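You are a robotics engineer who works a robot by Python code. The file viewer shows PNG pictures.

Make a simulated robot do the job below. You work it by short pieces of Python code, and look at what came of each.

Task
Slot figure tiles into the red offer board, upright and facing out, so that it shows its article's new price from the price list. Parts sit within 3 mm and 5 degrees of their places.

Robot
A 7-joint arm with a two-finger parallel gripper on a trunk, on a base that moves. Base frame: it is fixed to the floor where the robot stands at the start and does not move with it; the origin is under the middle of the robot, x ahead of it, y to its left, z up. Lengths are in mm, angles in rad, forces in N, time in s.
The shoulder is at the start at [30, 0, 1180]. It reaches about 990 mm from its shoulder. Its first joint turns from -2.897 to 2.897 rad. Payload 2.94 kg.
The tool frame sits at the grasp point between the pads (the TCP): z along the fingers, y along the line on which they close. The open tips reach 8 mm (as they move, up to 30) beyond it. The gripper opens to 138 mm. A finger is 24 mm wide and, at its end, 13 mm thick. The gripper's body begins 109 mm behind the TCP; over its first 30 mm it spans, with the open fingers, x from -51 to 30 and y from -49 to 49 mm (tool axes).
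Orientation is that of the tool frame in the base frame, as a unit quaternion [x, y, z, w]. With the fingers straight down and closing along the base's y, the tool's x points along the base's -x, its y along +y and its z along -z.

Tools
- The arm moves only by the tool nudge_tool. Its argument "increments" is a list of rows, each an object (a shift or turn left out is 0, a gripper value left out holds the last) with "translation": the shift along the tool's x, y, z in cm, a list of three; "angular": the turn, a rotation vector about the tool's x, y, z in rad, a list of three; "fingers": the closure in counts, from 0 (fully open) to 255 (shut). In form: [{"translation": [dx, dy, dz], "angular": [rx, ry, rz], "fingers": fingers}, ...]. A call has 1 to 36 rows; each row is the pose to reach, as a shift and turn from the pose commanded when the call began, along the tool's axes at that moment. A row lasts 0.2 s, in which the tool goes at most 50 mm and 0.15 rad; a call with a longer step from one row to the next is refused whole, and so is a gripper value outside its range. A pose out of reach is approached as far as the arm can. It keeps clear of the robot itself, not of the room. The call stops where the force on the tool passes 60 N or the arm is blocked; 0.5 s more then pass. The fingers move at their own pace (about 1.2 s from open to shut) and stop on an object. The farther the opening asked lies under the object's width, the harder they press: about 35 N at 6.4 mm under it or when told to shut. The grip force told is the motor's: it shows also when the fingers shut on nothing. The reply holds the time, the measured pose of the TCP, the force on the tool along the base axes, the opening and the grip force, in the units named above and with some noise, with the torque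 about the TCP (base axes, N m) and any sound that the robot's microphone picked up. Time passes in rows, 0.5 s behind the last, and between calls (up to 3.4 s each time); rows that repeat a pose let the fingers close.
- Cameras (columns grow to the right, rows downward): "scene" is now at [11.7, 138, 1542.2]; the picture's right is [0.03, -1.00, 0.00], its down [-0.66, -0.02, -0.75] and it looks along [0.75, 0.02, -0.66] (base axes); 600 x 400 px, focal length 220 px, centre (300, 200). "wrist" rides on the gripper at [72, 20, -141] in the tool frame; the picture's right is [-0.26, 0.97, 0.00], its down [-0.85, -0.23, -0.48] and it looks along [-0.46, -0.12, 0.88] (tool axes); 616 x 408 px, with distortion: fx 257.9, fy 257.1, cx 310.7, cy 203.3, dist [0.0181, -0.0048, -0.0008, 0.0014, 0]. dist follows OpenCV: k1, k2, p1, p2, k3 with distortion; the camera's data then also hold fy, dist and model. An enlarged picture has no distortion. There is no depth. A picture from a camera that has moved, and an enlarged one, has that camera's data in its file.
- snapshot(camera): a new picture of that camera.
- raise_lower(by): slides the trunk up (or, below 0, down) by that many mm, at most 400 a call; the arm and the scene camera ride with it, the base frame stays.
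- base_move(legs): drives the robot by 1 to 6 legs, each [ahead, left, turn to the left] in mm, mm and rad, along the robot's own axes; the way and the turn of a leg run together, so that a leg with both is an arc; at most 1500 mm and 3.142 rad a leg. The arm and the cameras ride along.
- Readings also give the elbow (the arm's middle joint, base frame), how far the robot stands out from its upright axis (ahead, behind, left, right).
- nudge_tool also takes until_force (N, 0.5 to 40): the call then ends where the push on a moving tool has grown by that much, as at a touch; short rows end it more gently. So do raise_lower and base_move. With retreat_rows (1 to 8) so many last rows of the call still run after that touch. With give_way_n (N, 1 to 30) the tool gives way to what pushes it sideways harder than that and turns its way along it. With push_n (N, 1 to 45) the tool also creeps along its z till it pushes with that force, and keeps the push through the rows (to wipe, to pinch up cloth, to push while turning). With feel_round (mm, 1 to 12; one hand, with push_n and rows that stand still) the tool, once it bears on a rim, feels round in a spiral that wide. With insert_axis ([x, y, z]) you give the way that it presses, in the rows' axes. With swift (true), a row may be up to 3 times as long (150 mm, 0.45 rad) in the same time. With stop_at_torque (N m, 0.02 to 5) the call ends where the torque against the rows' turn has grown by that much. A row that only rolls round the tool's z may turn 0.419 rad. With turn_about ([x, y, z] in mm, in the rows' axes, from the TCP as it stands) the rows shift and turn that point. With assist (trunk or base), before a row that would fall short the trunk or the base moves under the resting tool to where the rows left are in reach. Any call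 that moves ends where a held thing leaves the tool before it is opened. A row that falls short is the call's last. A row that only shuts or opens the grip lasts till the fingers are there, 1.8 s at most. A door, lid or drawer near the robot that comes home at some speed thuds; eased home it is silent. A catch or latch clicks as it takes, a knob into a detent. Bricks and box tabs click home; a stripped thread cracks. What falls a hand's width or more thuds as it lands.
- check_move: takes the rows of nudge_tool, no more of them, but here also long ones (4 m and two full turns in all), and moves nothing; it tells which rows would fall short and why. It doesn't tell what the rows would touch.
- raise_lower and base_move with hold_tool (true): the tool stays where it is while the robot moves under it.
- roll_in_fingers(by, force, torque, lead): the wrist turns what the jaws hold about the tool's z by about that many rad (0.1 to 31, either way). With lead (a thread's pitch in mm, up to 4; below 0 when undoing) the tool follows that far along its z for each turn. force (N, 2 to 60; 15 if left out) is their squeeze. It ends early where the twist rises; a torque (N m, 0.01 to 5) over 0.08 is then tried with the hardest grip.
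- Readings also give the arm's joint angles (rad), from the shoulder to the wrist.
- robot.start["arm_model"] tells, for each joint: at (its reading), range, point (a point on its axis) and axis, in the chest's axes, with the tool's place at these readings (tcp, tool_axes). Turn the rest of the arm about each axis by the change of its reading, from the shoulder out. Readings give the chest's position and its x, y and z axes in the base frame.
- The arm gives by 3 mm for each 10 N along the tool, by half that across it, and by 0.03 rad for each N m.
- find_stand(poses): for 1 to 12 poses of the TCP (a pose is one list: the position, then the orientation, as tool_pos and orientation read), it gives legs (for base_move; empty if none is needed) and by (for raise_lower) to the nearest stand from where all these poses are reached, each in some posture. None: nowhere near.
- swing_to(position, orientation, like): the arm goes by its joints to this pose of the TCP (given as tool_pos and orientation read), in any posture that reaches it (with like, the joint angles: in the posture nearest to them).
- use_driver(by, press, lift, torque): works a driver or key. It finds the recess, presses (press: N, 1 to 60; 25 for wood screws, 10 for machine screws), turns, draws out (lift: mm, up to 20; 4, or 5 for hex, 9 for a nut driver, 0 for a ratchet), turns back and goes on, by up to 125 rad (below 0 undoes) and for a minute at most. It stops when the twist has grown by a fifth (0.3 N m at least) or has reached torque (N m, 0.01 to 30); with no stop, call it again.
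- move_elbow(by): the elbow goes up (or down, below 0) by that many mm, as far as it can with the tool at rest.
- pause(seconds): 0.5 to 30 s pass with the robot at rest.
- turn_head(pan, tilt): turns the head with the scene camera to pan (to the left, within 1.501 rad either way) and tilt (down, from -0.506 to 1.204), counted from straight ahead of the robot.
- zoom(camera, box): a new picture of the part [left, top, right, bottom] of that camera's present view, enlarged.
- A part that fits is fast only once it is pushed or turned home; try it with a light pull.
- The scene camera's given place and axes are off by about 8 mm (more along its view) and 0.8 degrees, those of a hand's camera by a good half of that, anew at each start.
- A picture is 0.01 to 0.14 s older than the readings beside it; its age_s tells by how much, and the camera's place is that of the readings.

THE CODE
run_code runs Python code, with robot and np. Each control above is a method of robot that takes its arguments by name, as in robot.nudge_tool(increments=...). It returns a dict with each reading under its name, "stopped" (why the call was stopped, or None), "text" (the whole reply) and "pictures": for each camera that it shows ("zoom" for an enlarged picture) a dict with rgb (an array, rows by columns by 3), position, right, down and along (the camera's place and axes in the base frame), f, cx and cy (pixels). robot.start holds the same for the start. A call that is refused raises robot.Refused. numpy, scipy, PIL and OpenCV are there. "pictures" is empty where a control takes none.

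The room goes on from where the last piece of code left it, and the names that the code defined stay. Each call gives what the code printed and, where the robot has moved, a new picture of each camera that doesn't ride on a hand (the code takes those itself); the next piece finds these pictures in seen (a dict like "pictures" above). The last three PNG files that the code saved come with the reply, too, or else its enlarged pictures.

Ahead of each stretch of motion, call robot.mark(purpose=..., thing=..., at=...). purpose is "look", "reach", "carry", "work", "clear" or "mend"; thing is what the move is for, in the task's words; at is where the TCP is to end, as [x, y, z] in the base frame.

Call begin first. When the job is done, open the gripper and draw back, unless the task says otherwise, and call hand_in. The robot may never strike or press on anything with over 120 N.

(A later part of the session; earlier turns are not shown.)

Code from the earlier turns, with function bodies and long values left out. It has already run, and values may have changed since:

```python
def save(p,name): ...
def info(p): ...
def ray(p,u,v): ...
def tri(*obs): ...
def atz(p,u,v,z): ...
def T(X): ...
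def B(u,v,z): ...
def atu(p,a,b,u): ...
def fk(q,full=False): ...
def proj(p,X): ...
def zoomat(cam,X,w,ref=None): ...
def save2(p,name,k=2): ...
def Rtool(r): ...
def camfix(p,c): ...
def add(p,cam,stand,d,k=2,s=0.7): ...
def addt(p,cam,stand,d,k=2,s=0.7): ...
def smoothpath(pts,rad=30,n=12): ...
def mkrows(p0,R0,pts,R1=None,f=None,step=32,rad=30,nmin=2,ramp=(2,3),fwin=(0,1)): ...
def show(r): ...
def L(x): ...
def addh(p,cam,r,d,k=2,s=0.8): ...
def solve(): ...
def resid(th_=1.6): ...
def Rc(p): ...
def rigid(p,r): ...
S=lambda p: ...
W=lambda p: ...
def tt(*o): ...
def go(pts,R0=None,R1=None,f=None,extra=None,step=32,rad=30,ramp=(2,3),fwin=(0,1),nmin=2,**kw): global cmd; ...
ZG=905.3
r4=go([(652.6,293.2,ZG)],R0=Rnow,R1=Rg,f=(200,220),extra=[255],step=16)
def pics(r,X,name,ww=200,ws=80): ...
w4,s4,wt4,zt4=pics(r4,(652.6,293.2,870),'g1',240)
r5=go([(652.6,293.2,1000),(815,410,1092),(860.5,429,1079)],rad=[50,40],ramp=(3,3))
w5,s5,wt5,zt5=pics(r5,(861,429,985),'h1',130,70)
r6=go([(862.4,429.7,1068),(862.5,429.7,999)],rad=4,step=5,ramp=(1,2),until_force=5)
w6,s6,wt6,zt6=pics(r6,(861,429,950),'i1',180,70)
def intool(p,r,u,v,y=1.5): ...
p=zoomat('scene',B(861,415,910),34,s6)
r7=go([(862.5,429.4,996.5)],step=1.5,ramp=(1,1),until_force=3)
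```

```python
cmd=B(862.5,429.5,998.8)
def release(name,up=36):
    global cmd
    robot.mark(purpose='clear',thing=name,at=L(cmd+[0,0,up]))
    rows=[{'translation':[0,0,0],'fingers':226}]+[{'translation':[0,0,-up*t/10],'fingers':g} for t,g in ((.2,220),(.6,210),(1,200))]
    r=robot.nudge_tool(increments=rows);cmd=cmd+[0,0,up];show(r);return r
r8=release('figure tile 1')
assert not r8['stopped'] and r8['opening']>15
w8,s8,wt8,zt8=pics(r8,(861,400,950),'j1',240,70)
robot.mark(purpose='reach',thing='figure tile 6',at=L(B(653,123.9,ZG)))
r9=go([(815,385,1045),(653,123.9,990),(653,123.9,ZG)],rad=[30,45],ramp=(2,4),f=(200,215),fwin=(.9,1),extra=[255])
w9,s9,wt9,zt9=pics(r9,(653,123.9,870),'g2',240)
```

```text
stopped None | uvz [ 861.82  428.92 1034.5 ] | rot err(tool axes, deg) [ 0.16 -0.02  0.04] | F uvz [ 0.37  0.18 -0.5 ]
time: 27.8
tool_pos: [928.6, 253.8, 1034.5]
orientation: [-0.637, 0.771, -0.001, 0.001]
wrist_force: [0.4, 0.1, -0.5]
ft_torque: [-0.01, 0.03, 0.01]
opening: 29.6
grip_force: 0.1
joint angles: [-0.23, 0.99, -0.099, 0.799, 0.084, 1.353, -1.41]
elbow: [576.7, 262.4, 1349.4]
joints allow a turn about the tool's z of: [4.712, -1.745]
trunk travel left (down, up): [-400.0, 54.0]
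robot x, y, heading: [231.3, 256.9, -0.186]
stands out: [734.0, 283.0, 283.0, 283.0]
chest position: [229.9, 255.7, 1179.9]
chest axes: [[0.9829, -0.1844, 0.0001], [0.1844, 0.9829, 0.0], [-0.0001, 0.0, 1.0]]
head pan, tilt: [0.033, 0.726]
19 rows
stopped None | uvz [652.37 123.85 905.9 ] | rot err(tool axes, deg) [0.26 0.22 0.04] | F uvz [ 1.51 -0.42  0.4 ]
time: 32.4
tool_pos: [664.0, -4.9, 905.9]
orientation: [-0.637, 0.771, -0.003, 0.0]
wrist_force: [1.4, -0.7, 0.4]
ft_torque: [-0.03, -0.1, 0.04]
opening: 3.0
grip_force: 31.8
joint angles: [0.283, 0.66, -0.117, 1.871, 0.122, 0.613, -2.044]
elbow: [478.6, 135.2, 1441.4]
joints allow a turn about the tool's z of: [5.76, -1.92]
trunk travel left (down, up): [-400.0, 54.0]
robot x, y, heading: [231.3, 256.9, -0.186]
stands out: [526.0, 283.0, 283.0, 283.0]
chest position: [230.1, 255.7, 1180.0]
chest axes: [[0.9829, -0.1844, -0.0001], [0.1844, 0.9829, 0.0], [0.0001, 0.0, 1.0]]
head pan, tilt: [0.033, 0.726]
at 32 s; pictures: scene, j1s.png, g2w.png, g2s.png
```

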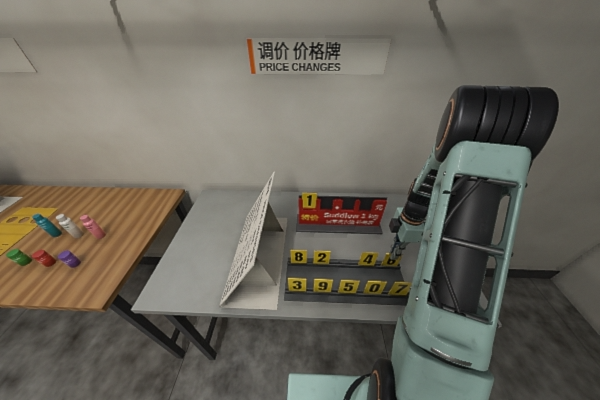

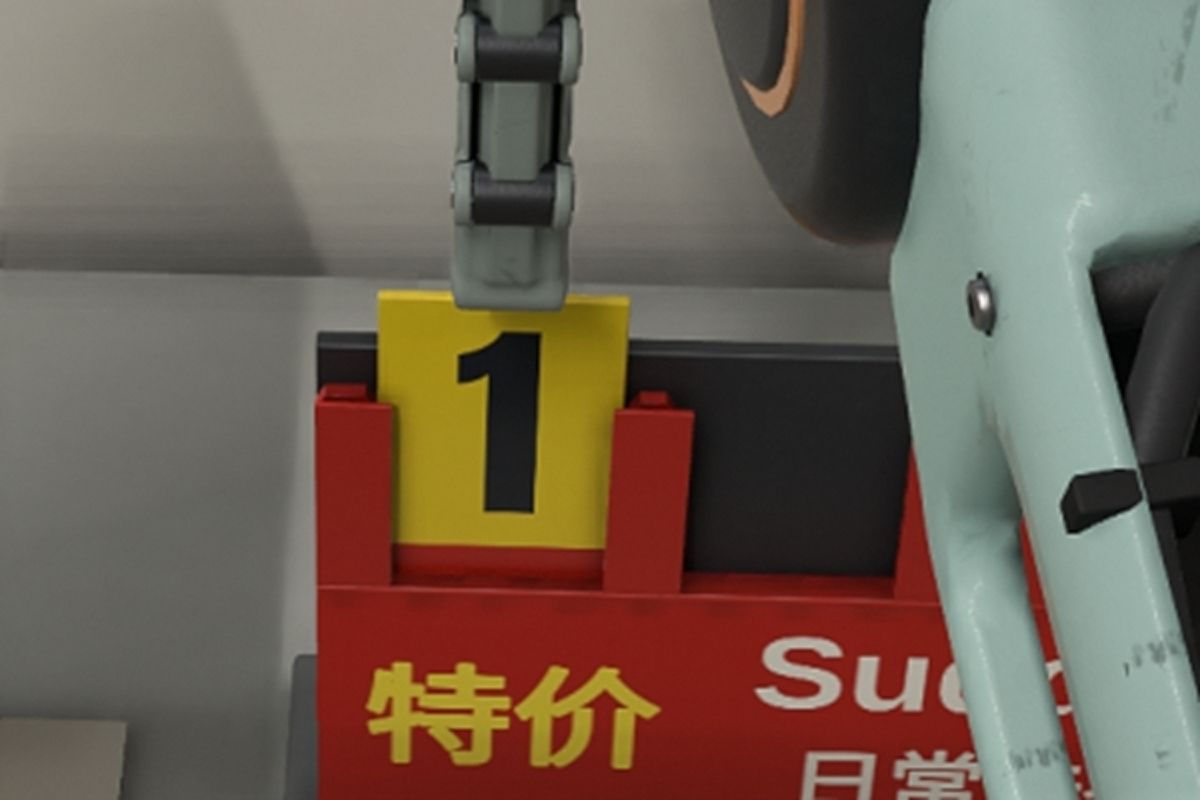

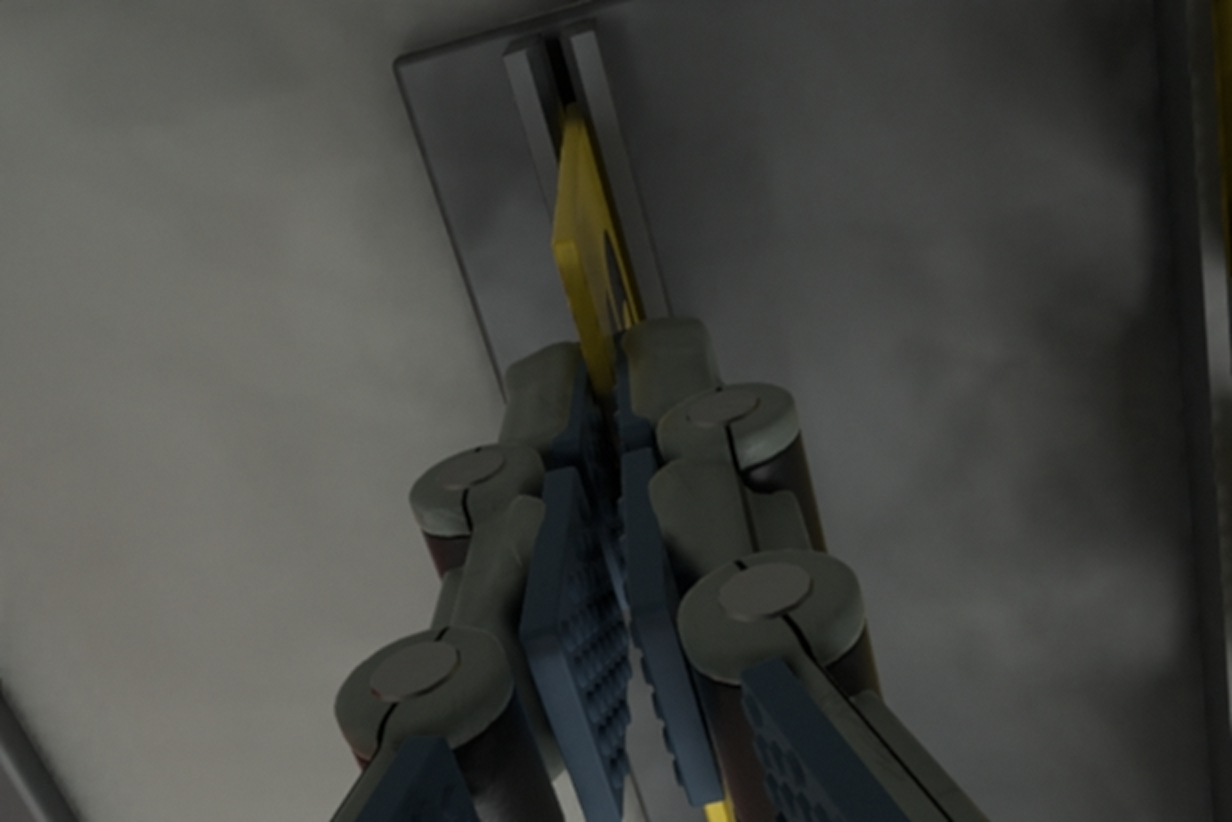

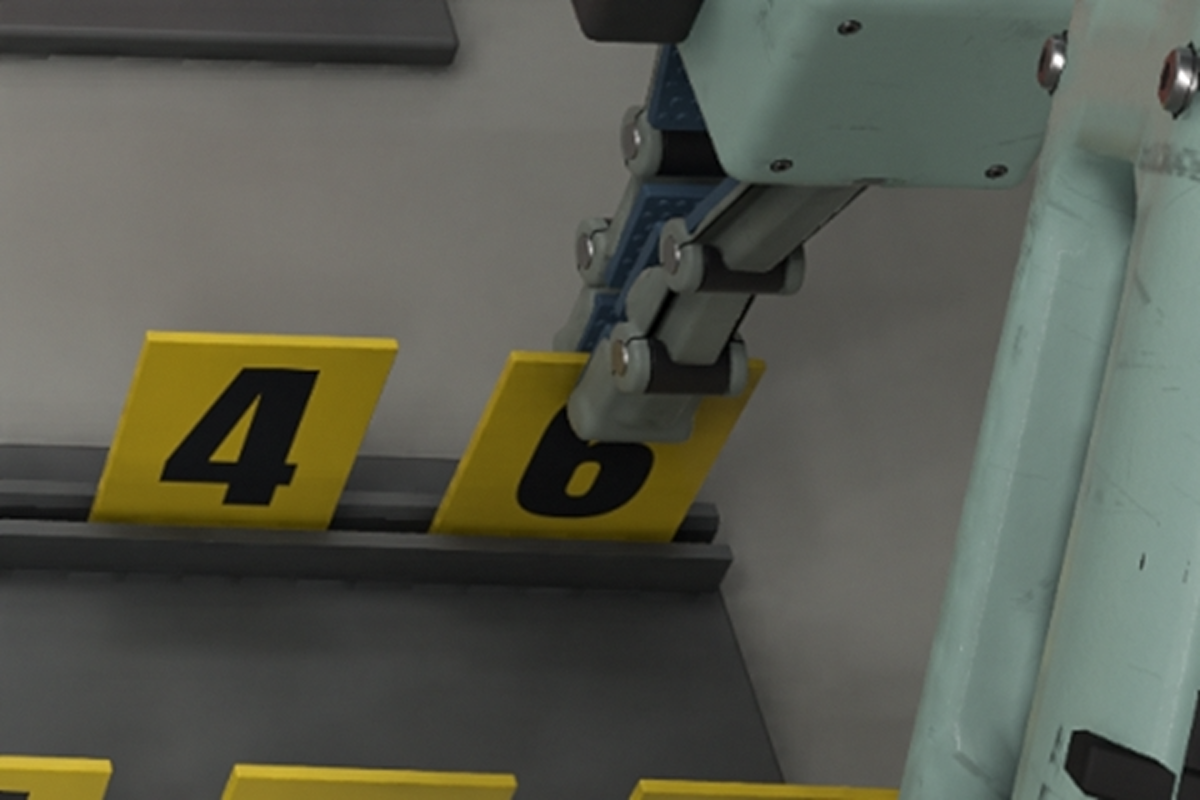

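```python
print(intool(wt9,r9,574/2,241/2))
robot.mark(purpose='carry',thing='figure tile 6',at=L(B(862.6,357.4,1078)))
r10=go([(653,123.9,1000),(822,322,1092),(862.6,357.4,1078)],rad=[50,40],ramp=(3,3))
def hover(r,v):
    w=robot.snapshot(camera='wrist')['pictures']['wrist'];s=robot.snapshot(camera='scene')['pictures']['scene']
    a=rigid(robot.zoom(camera='wrist',box=[255,90,355,156.2])['pictures']['zoom'],r);save2(a,'hw.png')
    b=zoomat('scene',B(861,v,985),70,s);save2(b,'hs.png');return a,b
wq10,zt10=hover(r10,357)
```

```text
[29.    1.27 15.31]
16 rows
stopped None | uvz [ 860.81  356.65 1078.8 ] | rot err(tool axes, deg) [0.02 0.16 0.04] | F uvz [ 0.61  0.02 -0.4 ]
time: 36.2
tool_pos: [913.6, 183.1, 1078.8]
orientation: [-0.637, 0.771, -0.001, -0.001]
wrist_force: [0.6, -0.1, -0.4]
ft_torque: [-0.01, -0.01, 0.01]
opening: 3.0
grip_force: 31.7
joint angles: [-0.117, 0.923, -0.079, 0.799, 0.061, 1.421, -1.506]
elbow: [566.2, 226.9, 1369.5]
joints allow a turn about the tool's z of: [4.712, -1.571]
trunk travel left (down, up): [-400.0, 54.0]
robot x, y, heading: [231.3, 256.9, -0.186]
stands out: [734.0, 283.0, 283.0, 283.0]
chest position: [230.1, 255.8, 1179.9]
chest axes: [[0.9829, -0.1844, -0.0001], [0.1844, 0.9829, 0.0], [0.0001, 0.0, 1.0]]
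head pan, tilt: [0.033, 0.726]
at 36 s; pictures: scene, hw.png, hs.png
```

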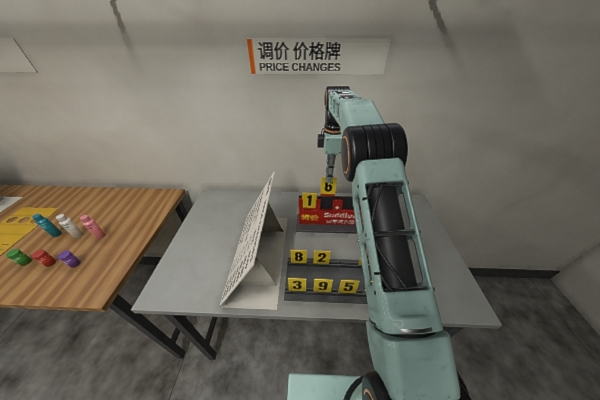

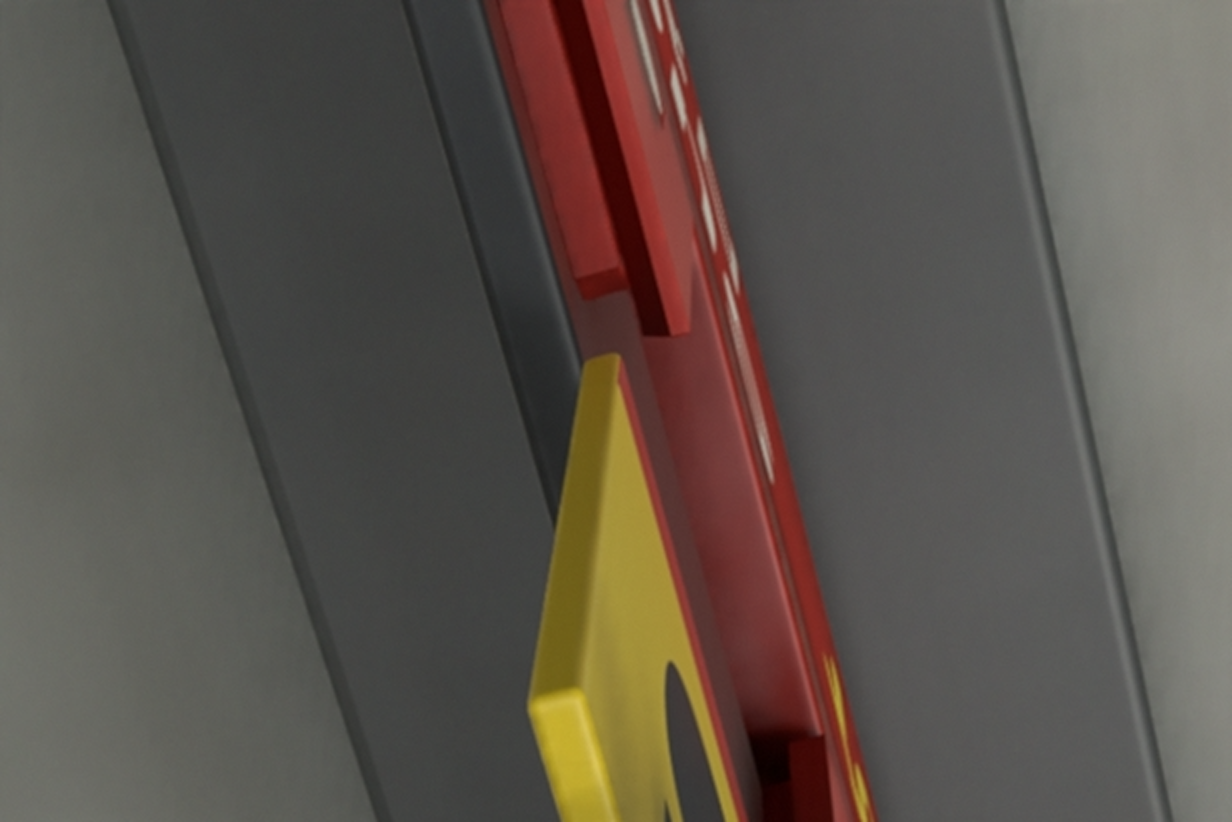

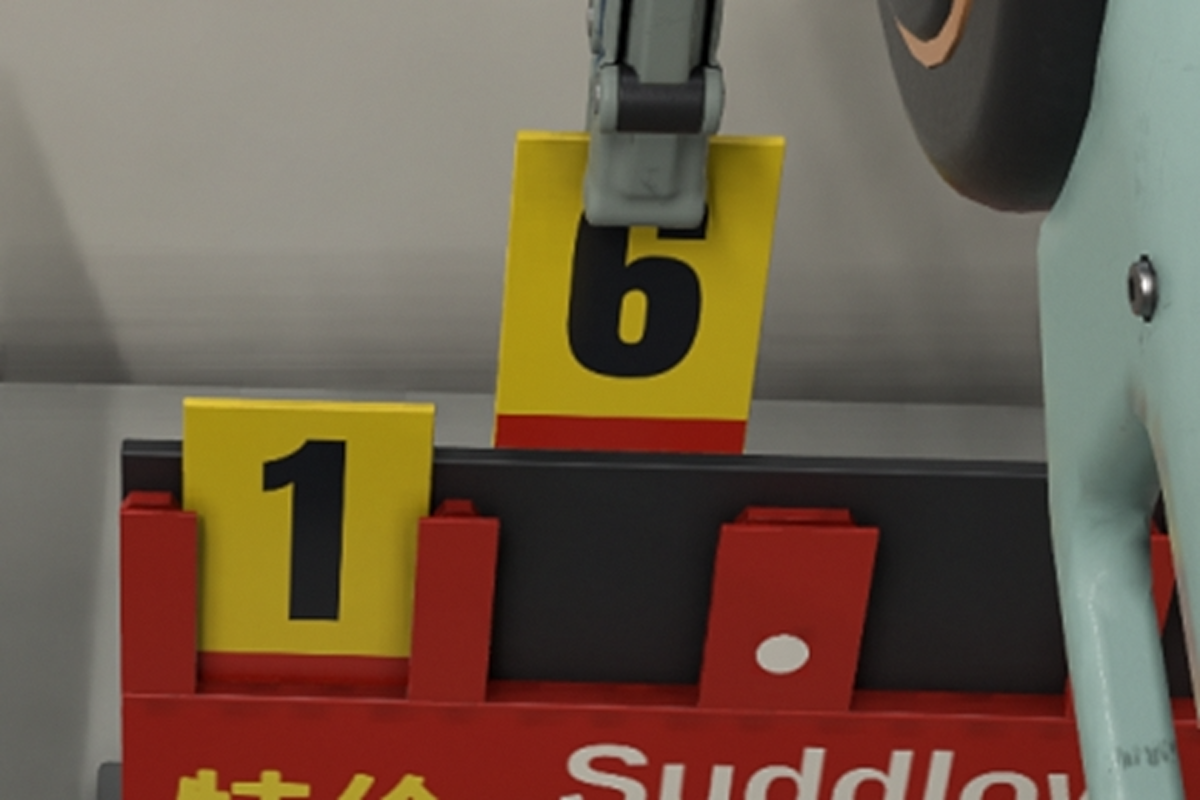

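```python
def offs(wq,lip,rib,tb,tf,zb):
    a=T(atz(W(wq),lip[0]/2,lip[1]/2,953.5));b=T(atz(W(wq),rib[0]/2,rib[1]/2,953.5))
    c=T(atz(W(wq),tb[0]/2,tb[1]/2,zb));d=T(atz(W(wq),tf[0]/2,tf[1]/2,zb))
    print('lip',a,'rib',b,'tile',c,d,'-> du',(a[0]+b[0]-c[0]-d[0])/2,'dv',b[1]+1.2-(c[1]+d[1])/2)
print('BR front',tt((S(zt10),745/2,454/2),(W(wq10),620/2,353/2)))
offs(wq10,(643,335),(585,301),(584,361),(620,353),976.5)
for n,uv in dict(BL=(494,448),BR=(745,454),TL=(517,137),TR=(786,143)).items(): print(n,T(atu(S(zt10),uv[0]/2,uv[1]/2,860.5)))
for n,uv in dict(p1TR=(499,519),p2TL=(722,526)).items(): print(n,T(atu(S(zt10),uv[0]/2,uv[1]/2,856.6)))
```

```text
BR front (array([859.81, 326.65, 977.9 ]), array([0.34, 0.34]))
lip [859.28 329.57 953.5 ] rib [863.16 325.77 953.5 ] tile [862.6  326.43 976.5 ] [859.81 326.56 976.5 ] -> du 0.02019649048241945 dv 0.4737829357800365
BL [860.5  385.68 977.13]
BR [860.5  326.87 977.47]
TL [ 860.5   385.84 1066.74]
TR [ 860.5   327.03 1066.95]
p1TR [856.6  383.49 958.36]
p2TL [856.6  330.63 958.19]
at 36 s; pictures: none, as the robot has not moved
```

```python
robot.mark(purpose='carry',thing='figure tile 6',at=L(B(862.5,357.8,999)))
r11=go([(862.5,357.8,1068),(862.5,357.8,996)],rad=4,step=5,ramp=(1,3),until_force=4)
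w11,s11,wt11,zt11=pics(r11,(861,357,950),'i2',180,70)
```

```text
19 rows
stopped stopped in row 19: the force on the tool changed by as much as was asked; the commanded pose now lies on the row's line, as far along as the tool got | uvz [ 863.04  356.18 1000.2 ] | rot err(tool axes, deg) [0.02 0.16 0.04] | F uvz [-0.31  0.55 -0.6 ]
time: 40.7
tool_pos: [915.7, 182.2, 1000.2]
orientation: [-0.637, 0.771, -0.001, -0.001]
wrist_force: [-0.2, 0.6, -0.6]
ft_torque: [-0.01, 0.01, 0.04]
opening: 3.0
grip_force: 31.4
joint angles: [-0.131, 0.977, -0.101, 0.927, 0.086, 1.241, -1.522]
elbow: [576.6, 230.8, 1352.8]
joints allow a turn about the tool's z of: [4.887, -1.745]
trunk travel left (down, up): [-400.0, 54.0]
robot x, y, heading: [231.3, 256.9, -0.186]
stands out: [735.0, 283.0, 283.0, 283.0]
chest position: [230.0, 255.8, 1179.9]
chest axes: [[0.9829, -0.1844, 0.0001], [0.1844, 0.9829, 0.0], [-0.0001, 0.0, 1.0]]
head pan, tilt: [0.033, 0.726]
stopped in row 19: the force on the tool changed by as much as was asked; the commanded pose now lies on the row's line, as far along as the tool got
at 41 s; pictures: scene, i2w.png, i2s.png
```

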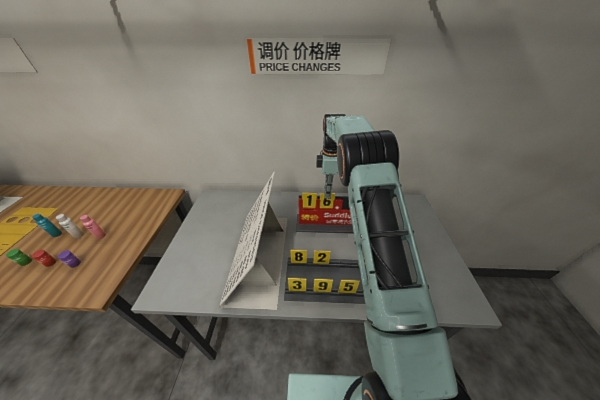

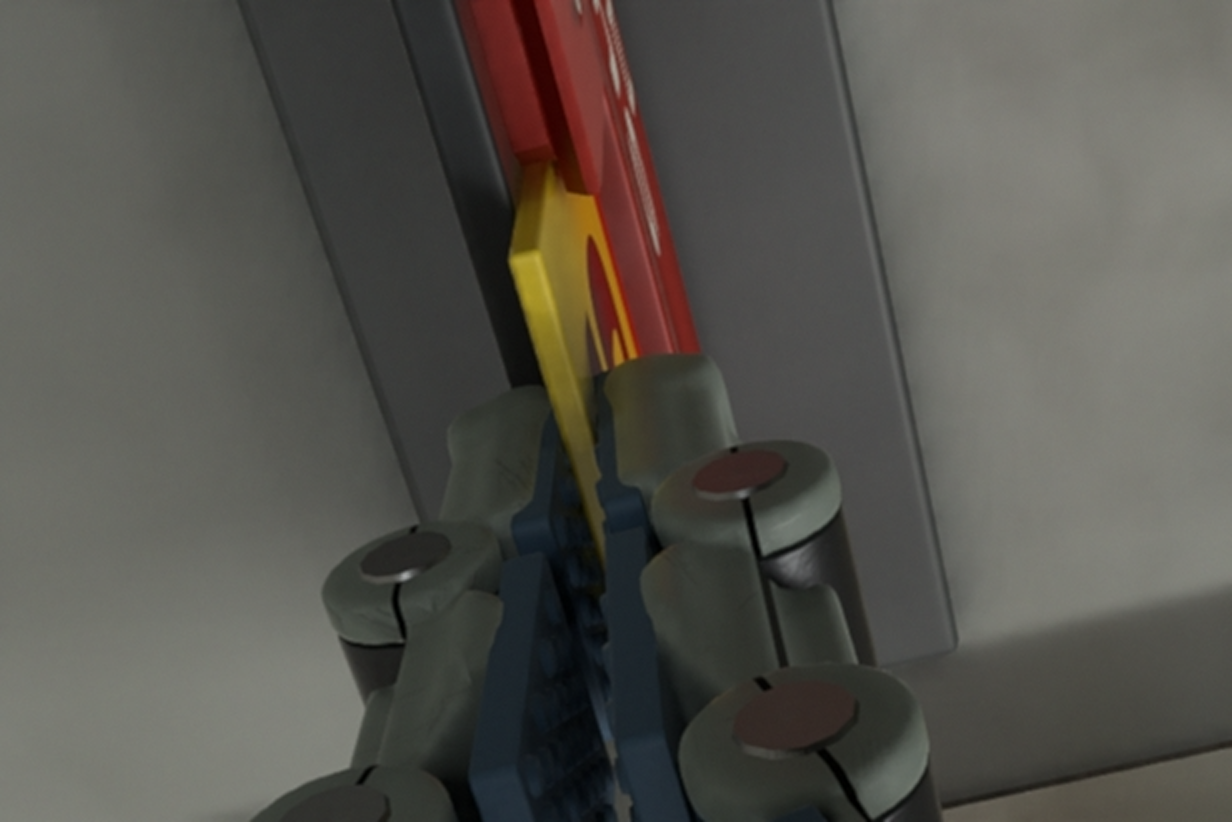

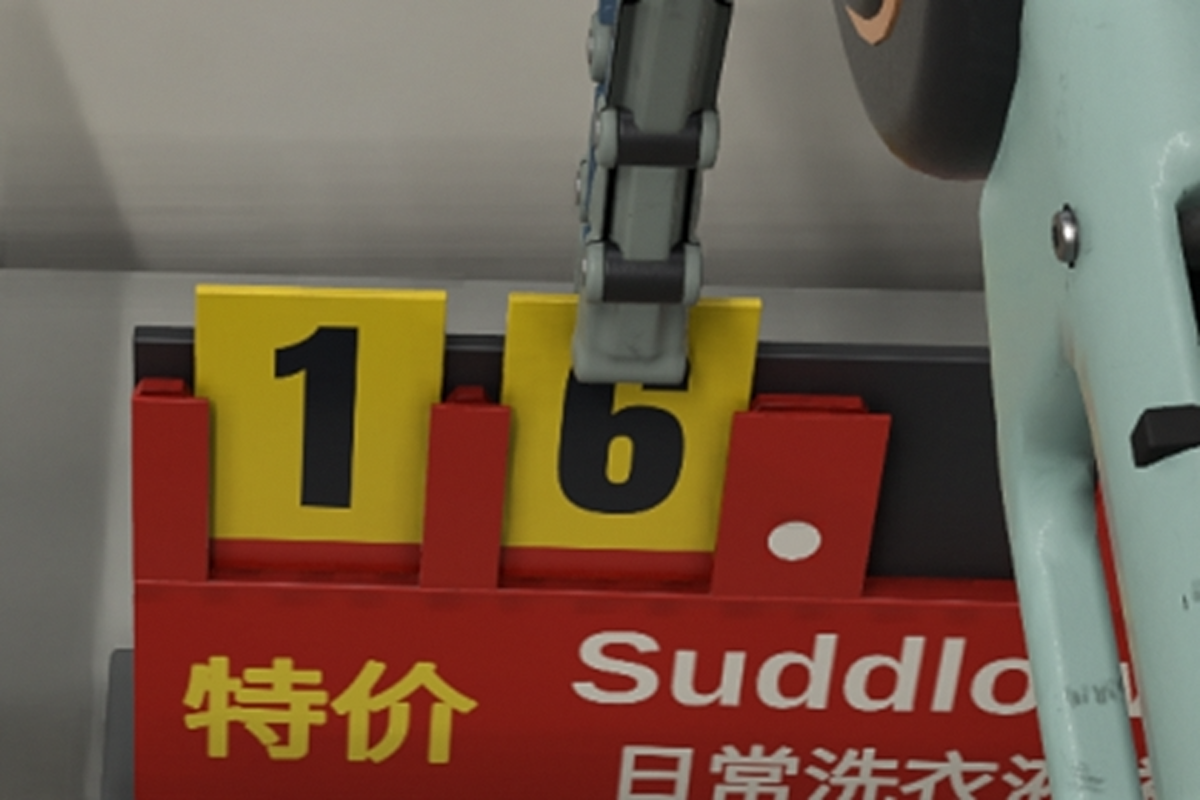

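```python
cmd=B(862.5,357.8,999.2)
r12=release('figure tile 6')
assert not r12['stopped'] and r12['opening']>15
robot.mark(purpose='reach',thing='figure tile 9',at=L(B(542.8,377.3,ZG)))
r13=go([(800,361,1045),(542.8,377.3,995),(542.8,377.3,ZG)],rad=[30,45],ramp=(2,4),f=(200,215),fwin=(.9,1),extra=[255])
w13,s13,wt13,zt13=pics(r13,(542.8,377.3,870),'g3',240)
```

```text
stopped None | uvz [ 862.03  359.24 1035.8 ] | rot err(tool axes, deg) [0.02 0.16 0.04] | F uvz [ 0.17 -1.39 -0.5 ]
time: 42.1
tool_pos: [915.3, 185.4, 1035.8]
orientation: [-0.637, 0.771, -0.001, -0.001]
wrist_force: [-0.1, -1.4, -0.5]
ft_torque: [0.02, 0.02, 0.03]
opening: 29.9
grip_force: 0.0
joint angles: [-0.129, 0.941, -0.098, 0.888, 0.079, 1.312, -1.517]
elbow: [570.0, 230.7, 1362.8]
joints allow a turn about the tool's z of: [4.887, -1.571]
trunk travel left (down, up): [-400.0, 54.0]
robot x, y, heading: [231.3, 256.9, -0.186]
stands out: [734.0, 283.0, 283.0, 283.0]
chest position: [230.1, 255.7, 1179.9]
chest axes: [[0.9829, -0.1844, -0.0001], [0.1844, 0.9829, 0.0], [0.0001, 0.0, 1.0]]
head pan, tilt: [0.033, 0.726]
17 rows
stopped None | uvz [542.64 379.03 904.8 ] | rot err(tool axes, deg) [0.18 0.15 0.29] | F uvz [-0.63  0.59  0.3 ]
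time: 46.4
tool_pos: [605.8, 266.7, 904.8]
orientation: [-0.635, 0.772, -0.002, 0.0]
wrist_force: [-0.5, 0.7, 0.3]
ft_torque: [0.0, 0.03, -0.03]
opening: 2.7
grip_force: 31.8
joint angles: [-0.298, 0.443, -0.068, 2.321, 0.065, 0.375, -1.386]
elbow: [444.1, 269.8, 1488.5]
joints allow a turn about the tool's z of: [5.411, -2.793]
trunk travel left (down, up): [-400.0, 54.0]
robot x, y, heading: [231.3, 256.9, -0.186]
stands out: [414.0, 283.0, 283.0, 283.0]
chest position: [230.0, 255.8, 1179.8]
chest axes: [[0.9829, -0.1844, 0.0], [0.1844, 0.9829, 0.0], [0.0, 0.0, 1.0]]
head pan, tilt: [0.033, 0.726]
at 46 s; pictures: scene, g3w.png, g3s.png
```

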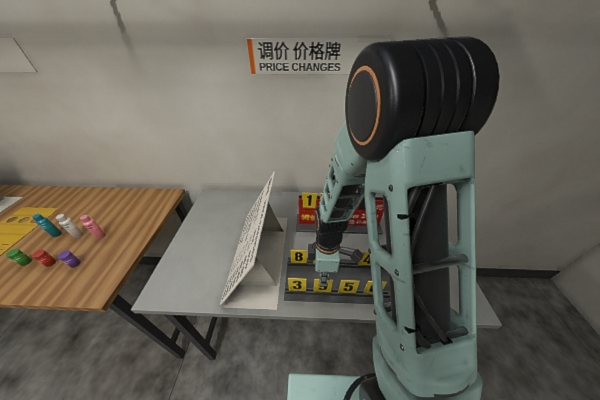

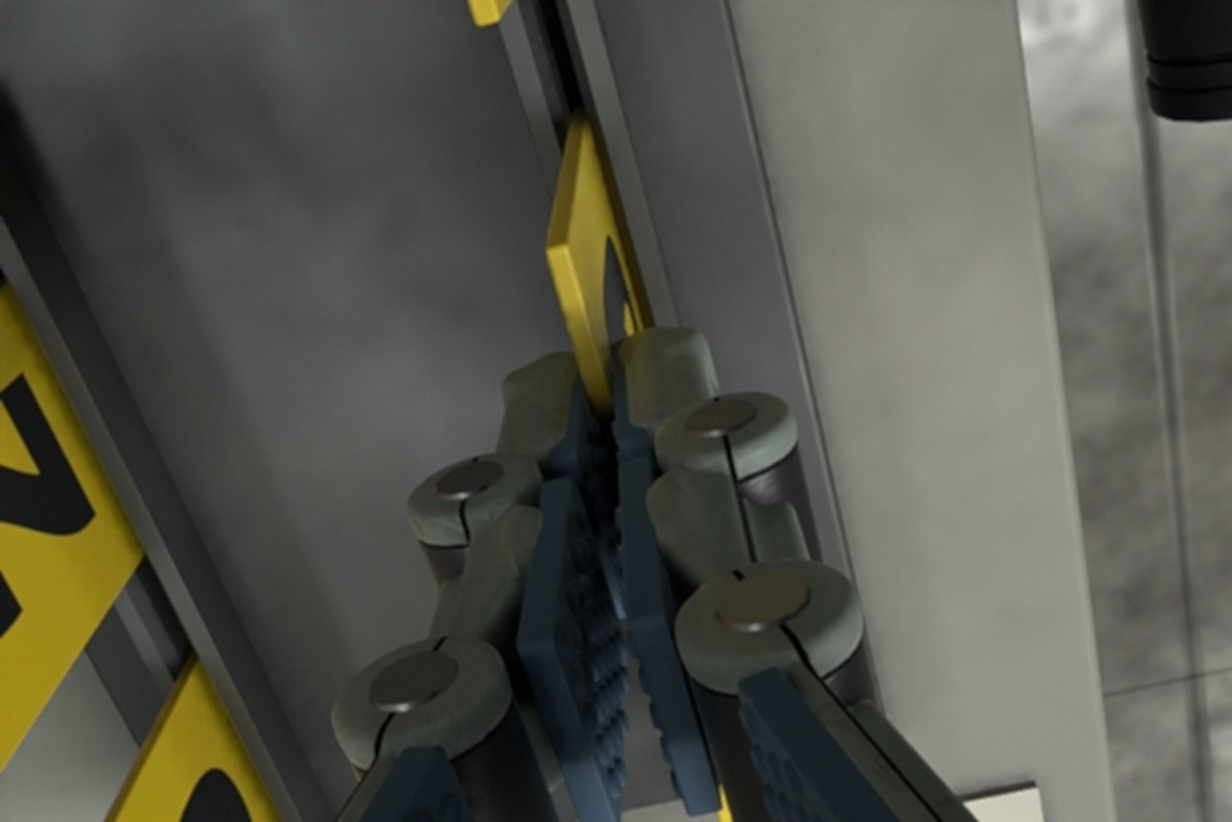

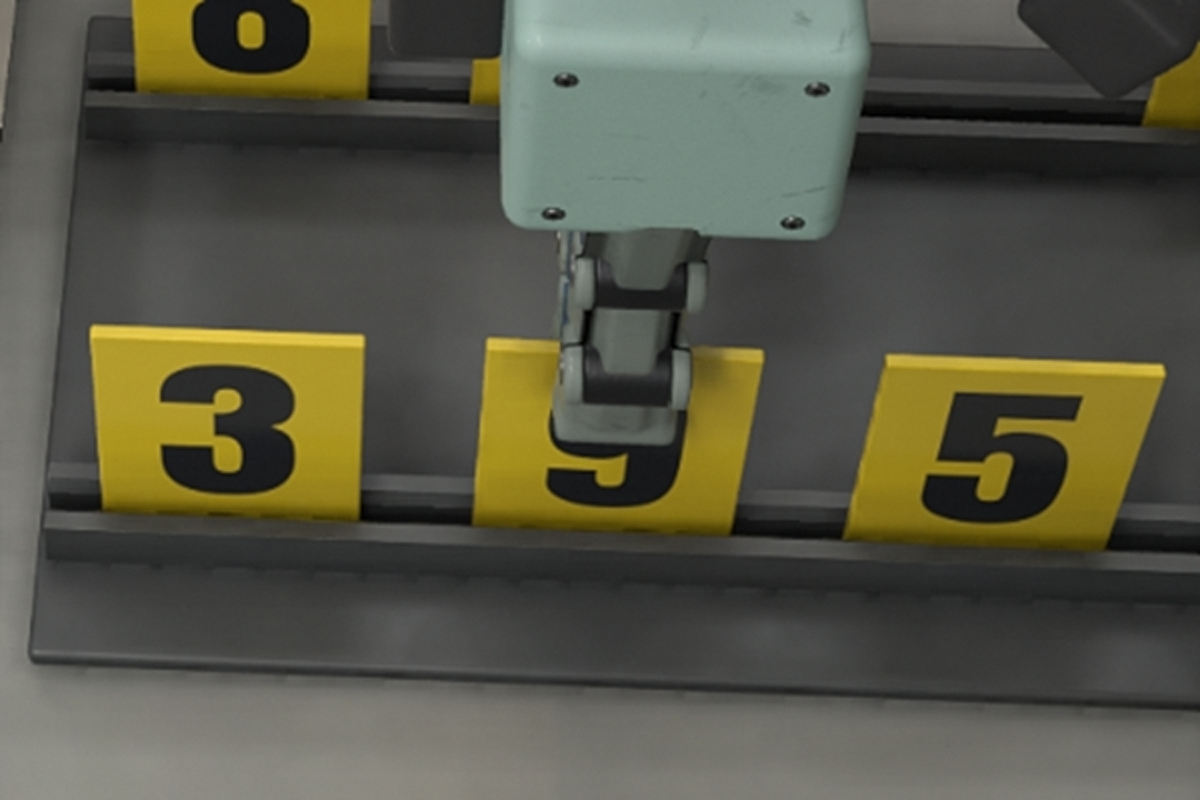

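```python
robot.mark(purpose='carry',thing='figure tile 9',at=L(B(863.3,267.6,1078)))
r14=go([(542.8,377.3,1035),(815,283,1094),(863.3,267.6,1078)],rad=[60,40],ramp=(3,3))
wq14,zt14=hover(r14,267)
```

```text
18 rows
stopped None | uvz [ 862.55  267.81 1077.4 ] | rot err(tool axes, deg) [0.18 0.15 0.29] | F uvz [ 0.35  0.78 -1.  ]
time: 50.5
tool_pos: [898.1, 95.6, 1077.4]
orientation: [-0.635, 0.772, -0.002, 0.0]
wrist_force: [0.5, 0.7, -1.0]
ft_torque: [0.01, -0.01, 0.04]
opening: 2.7
grip_force: 32.2
joint angles: [-0.002, 0.909, -0.124, 0.831, 0.096, 1.401, -1.655]
elbow: [557.2, 189.2, 1374.7]
joints allow a turn about the tool's z of: [4.887, -1.396]
trunk travel left (down, up): [-400.0, 54.0]
robot x, y, heading: [231.3, 256.9, -0.186]
stands out: [733.0, 283.0, 283.0, 283.0]
chest position: [229.9, 255.8, 1180.1]
chest axes: [[0.9829, -0.1844, 0.0001], [0.1844, 0.9829, 0.0], [-0.0001, 0.0001, 1.0]]
head pan, tilt: [0.033, 0.726]
at 50 s; pictures: scene, hw.png, hs.png
```

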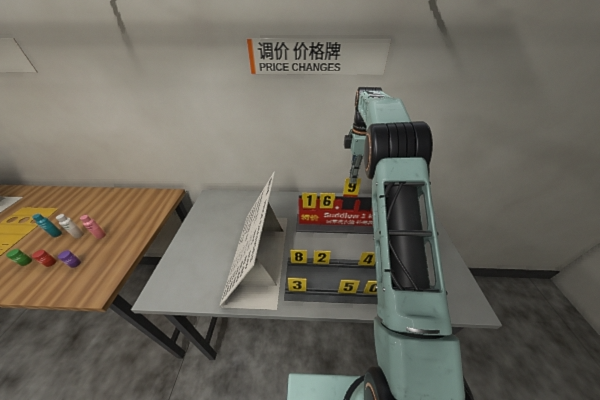

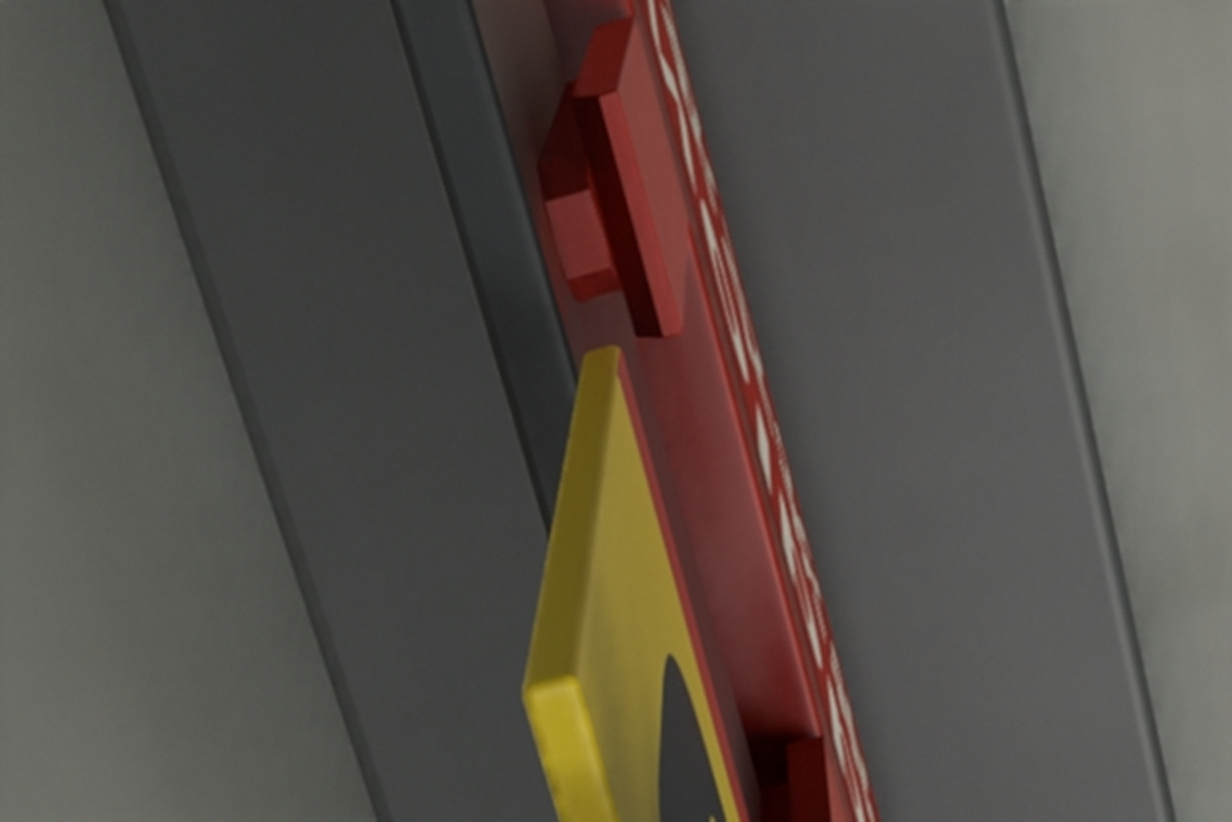

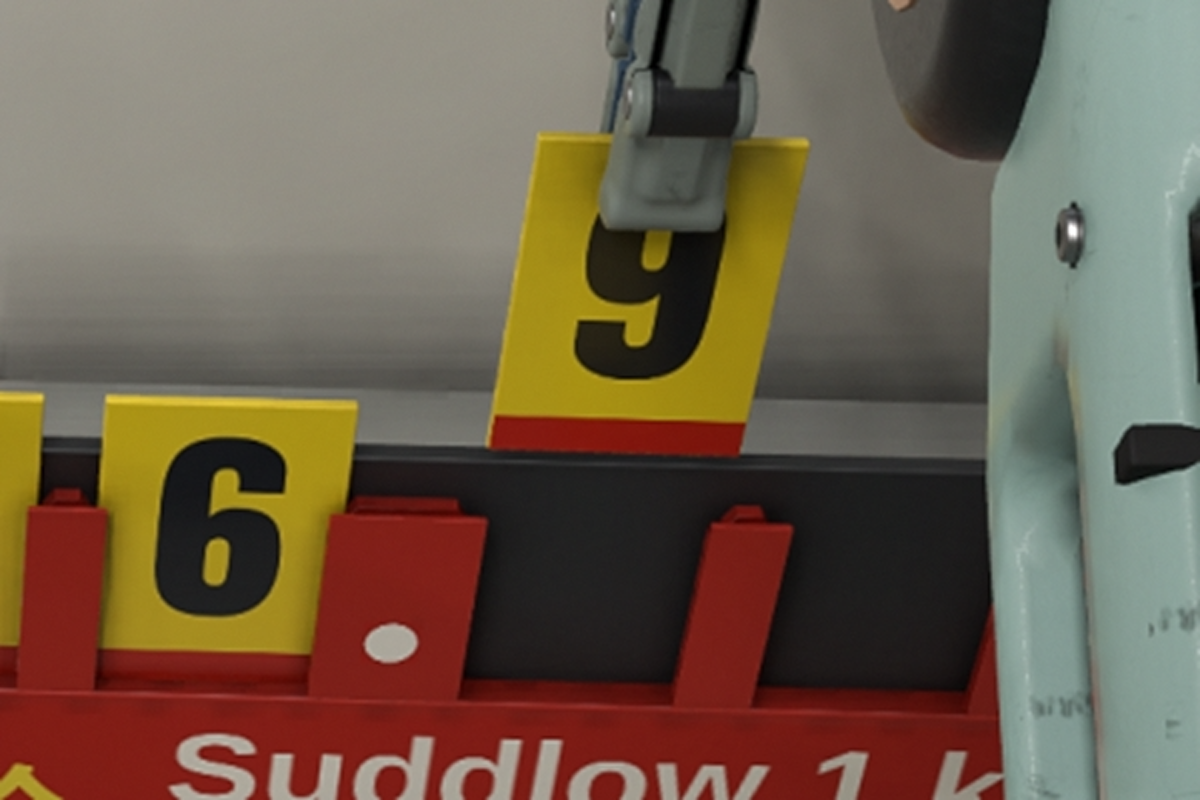

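```python
print('BR front',tt((S(zt14),739/2,456/2),(W(wq14),620/2,345/2)))
offs(wq14,(637,336),(578,302),(584,353),(620,345),976.3)
for n,uv in dict(BL=(488,450),BR=(739,456),TL=(539,139),TR=(809,146)).items(): print(n,T(atu(S(zt14),uv[0]/2,uv[1]/2,860.8)))
for n,uv in dict(p2TR=(487,519),p3TL=(712,524)).items(): print(n,T(atu(S(zt14),uv[0]/2,uv[1]/2,857.3)))
```

```text
BR front (array([861.44, 236.94, 976.27]), array([0.06, 0.06]))
lip [861.67 240.48 953.5 ] rib [865.58 236.66 953.5 ] tile [864.23 236.84 976.3 ] [861.47 236.99 976.3 ] -> du 0.7762659845891449 dv 0.9464955227204257
BL [860.8  295.43 976.43]
BR [860.8  237.07 976.79]
TL [ 860.8   295.5  1065.99]
TR [ 860.8   236.9  1065.95]
p2TR [857.3  293.7  957.96]
p3TL [857.3  240.84 958.45]
at 50 s; pictures: none, as the robot has not moved
```

```python
robot.mark(purpose='carry',thing='figure tile 9',at=L(B(863.9,268.5,999)))
r15=go([(863.9,268.5,1068),(863.9,268.5,996)],rad=4,step=5,ramp=(1,3),until_force=4)
w15,s15,wt15,zt15=pics(r15,(862,267,950),'i3',180,70)
```

```text
19 rows
stopped stopped in row 4: the force on the tool changed by as much as was asked; the commanded pose now lies on the row's line, as far along as the tool got | uvz [ 863.61  267.1  1071.2 ] | rot err(tool axes, deg) [0.18 0.15 0.29] | F uvz [-0.61 -0.02 -0.4 ]
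time: 51.8
tool_pos: [899.0, 94.7, 1071.2]
orientation: [-0.635, 0.772, -0.002, 0.0]
wrist_force: [-0.6, 0.1, -0.4]
ft_torque: [0.0, 0.04, 0.0]
opening: 2.7
grip_force: 32.0
joint angles: [0.0, 0.918, -0.122, 0.836, 0.094, 1.389, -1.655]
elbow: [559.2, 191.0, 1372.1]
joints allow a turn about the tool's z of: [4.887, -1.571]
trunk travel left (down, up): [-400.0, 54.0]
robot x, y, heading: [231.3, 256.9, -0.186]
stands out: [734.0, 283.0, 283.0, 283.0]
chest position: [230.1, 255.8, 1180.1]
chest axes: [[0.9829, -0.1844, -0.0001], [0.1844, 0.9829, 0.0], [0.0001, 0.0, 1.0]]
head pan, tilt: [0.033, 0.726]
stopped in row 4: the force on the tool changed by as much as was asked; the commanded pose now lies on the row's line, as far along as the tool got
at 52 s; pictures: scene, i3w.png, i3s.png
```

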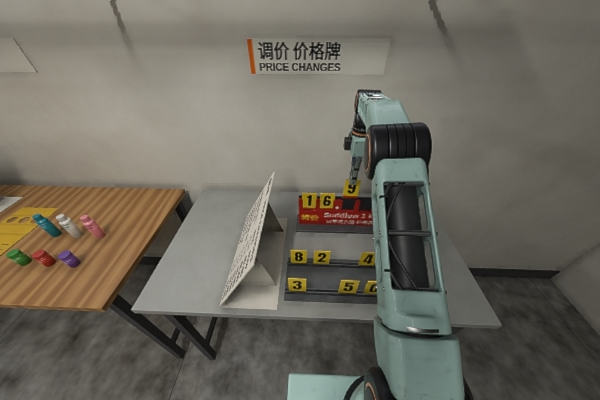

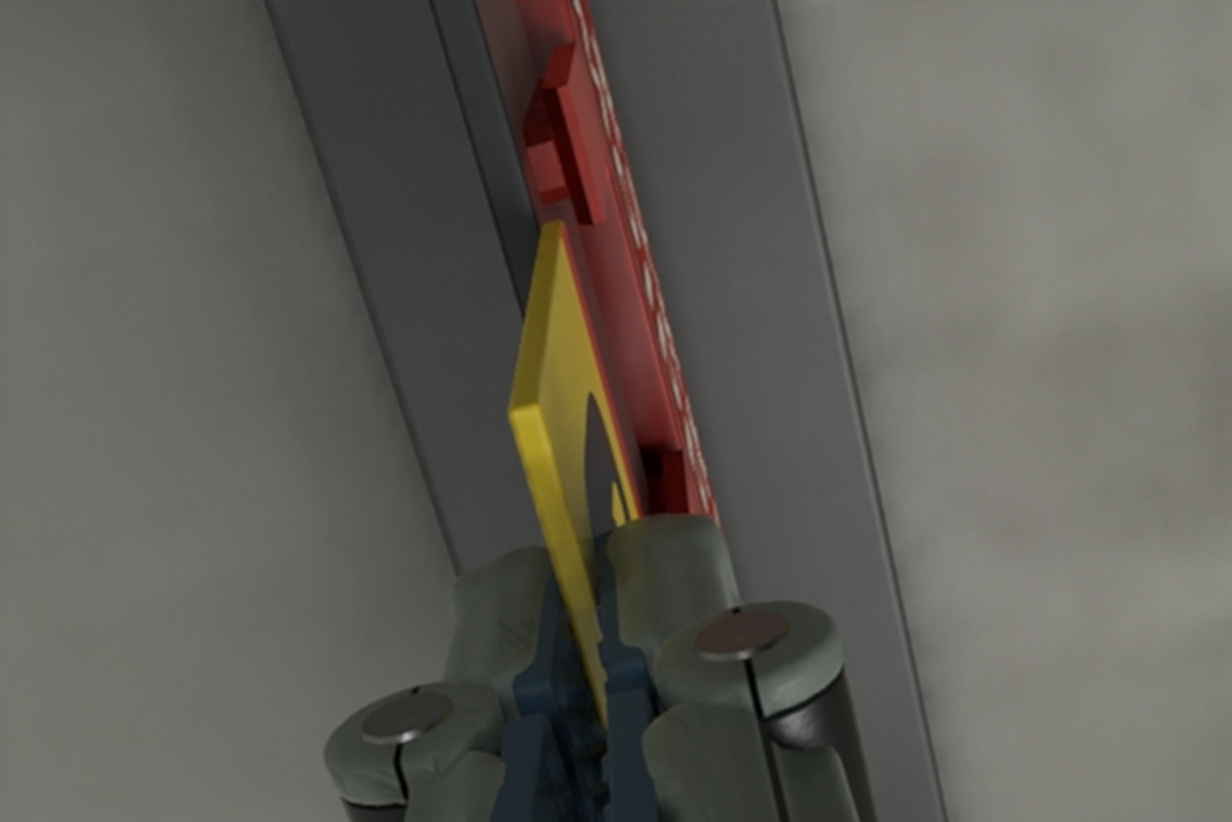

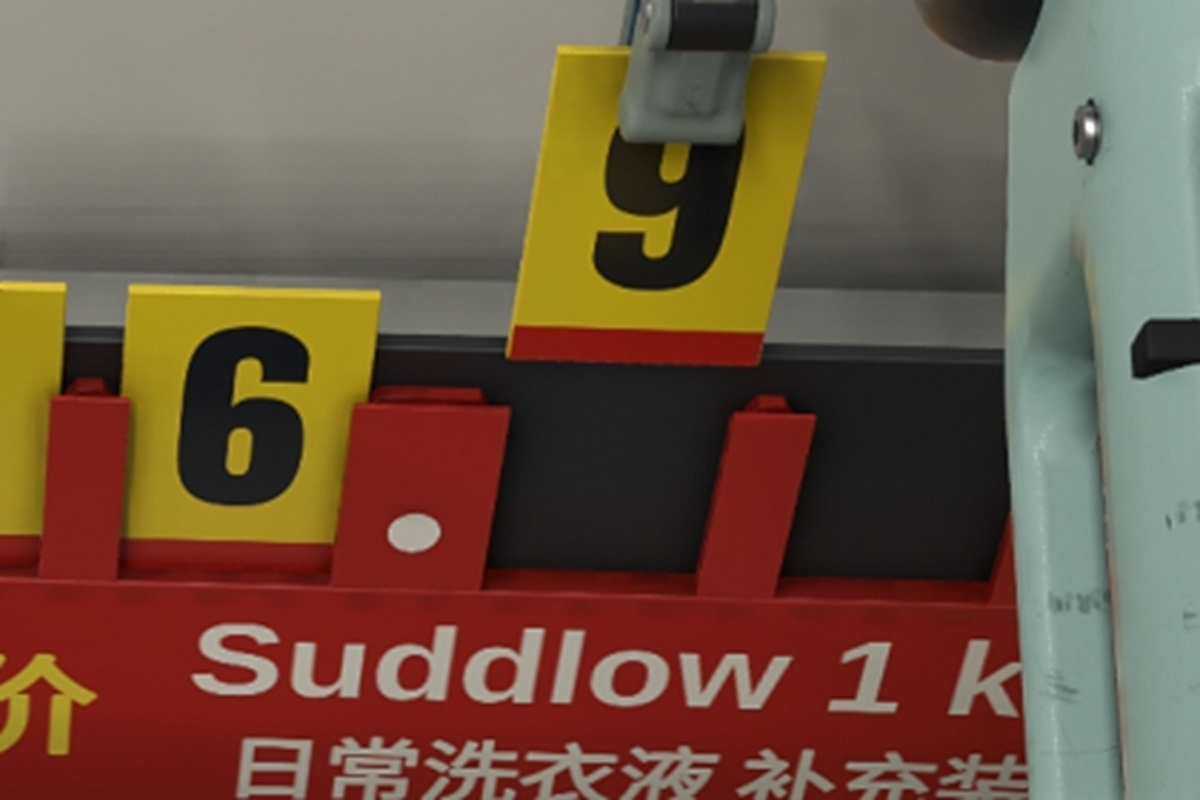

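```python
wq15,zt15b=hover(r15,267)
```

```text
at 52 s; pictures: hw.png, hs.png
```

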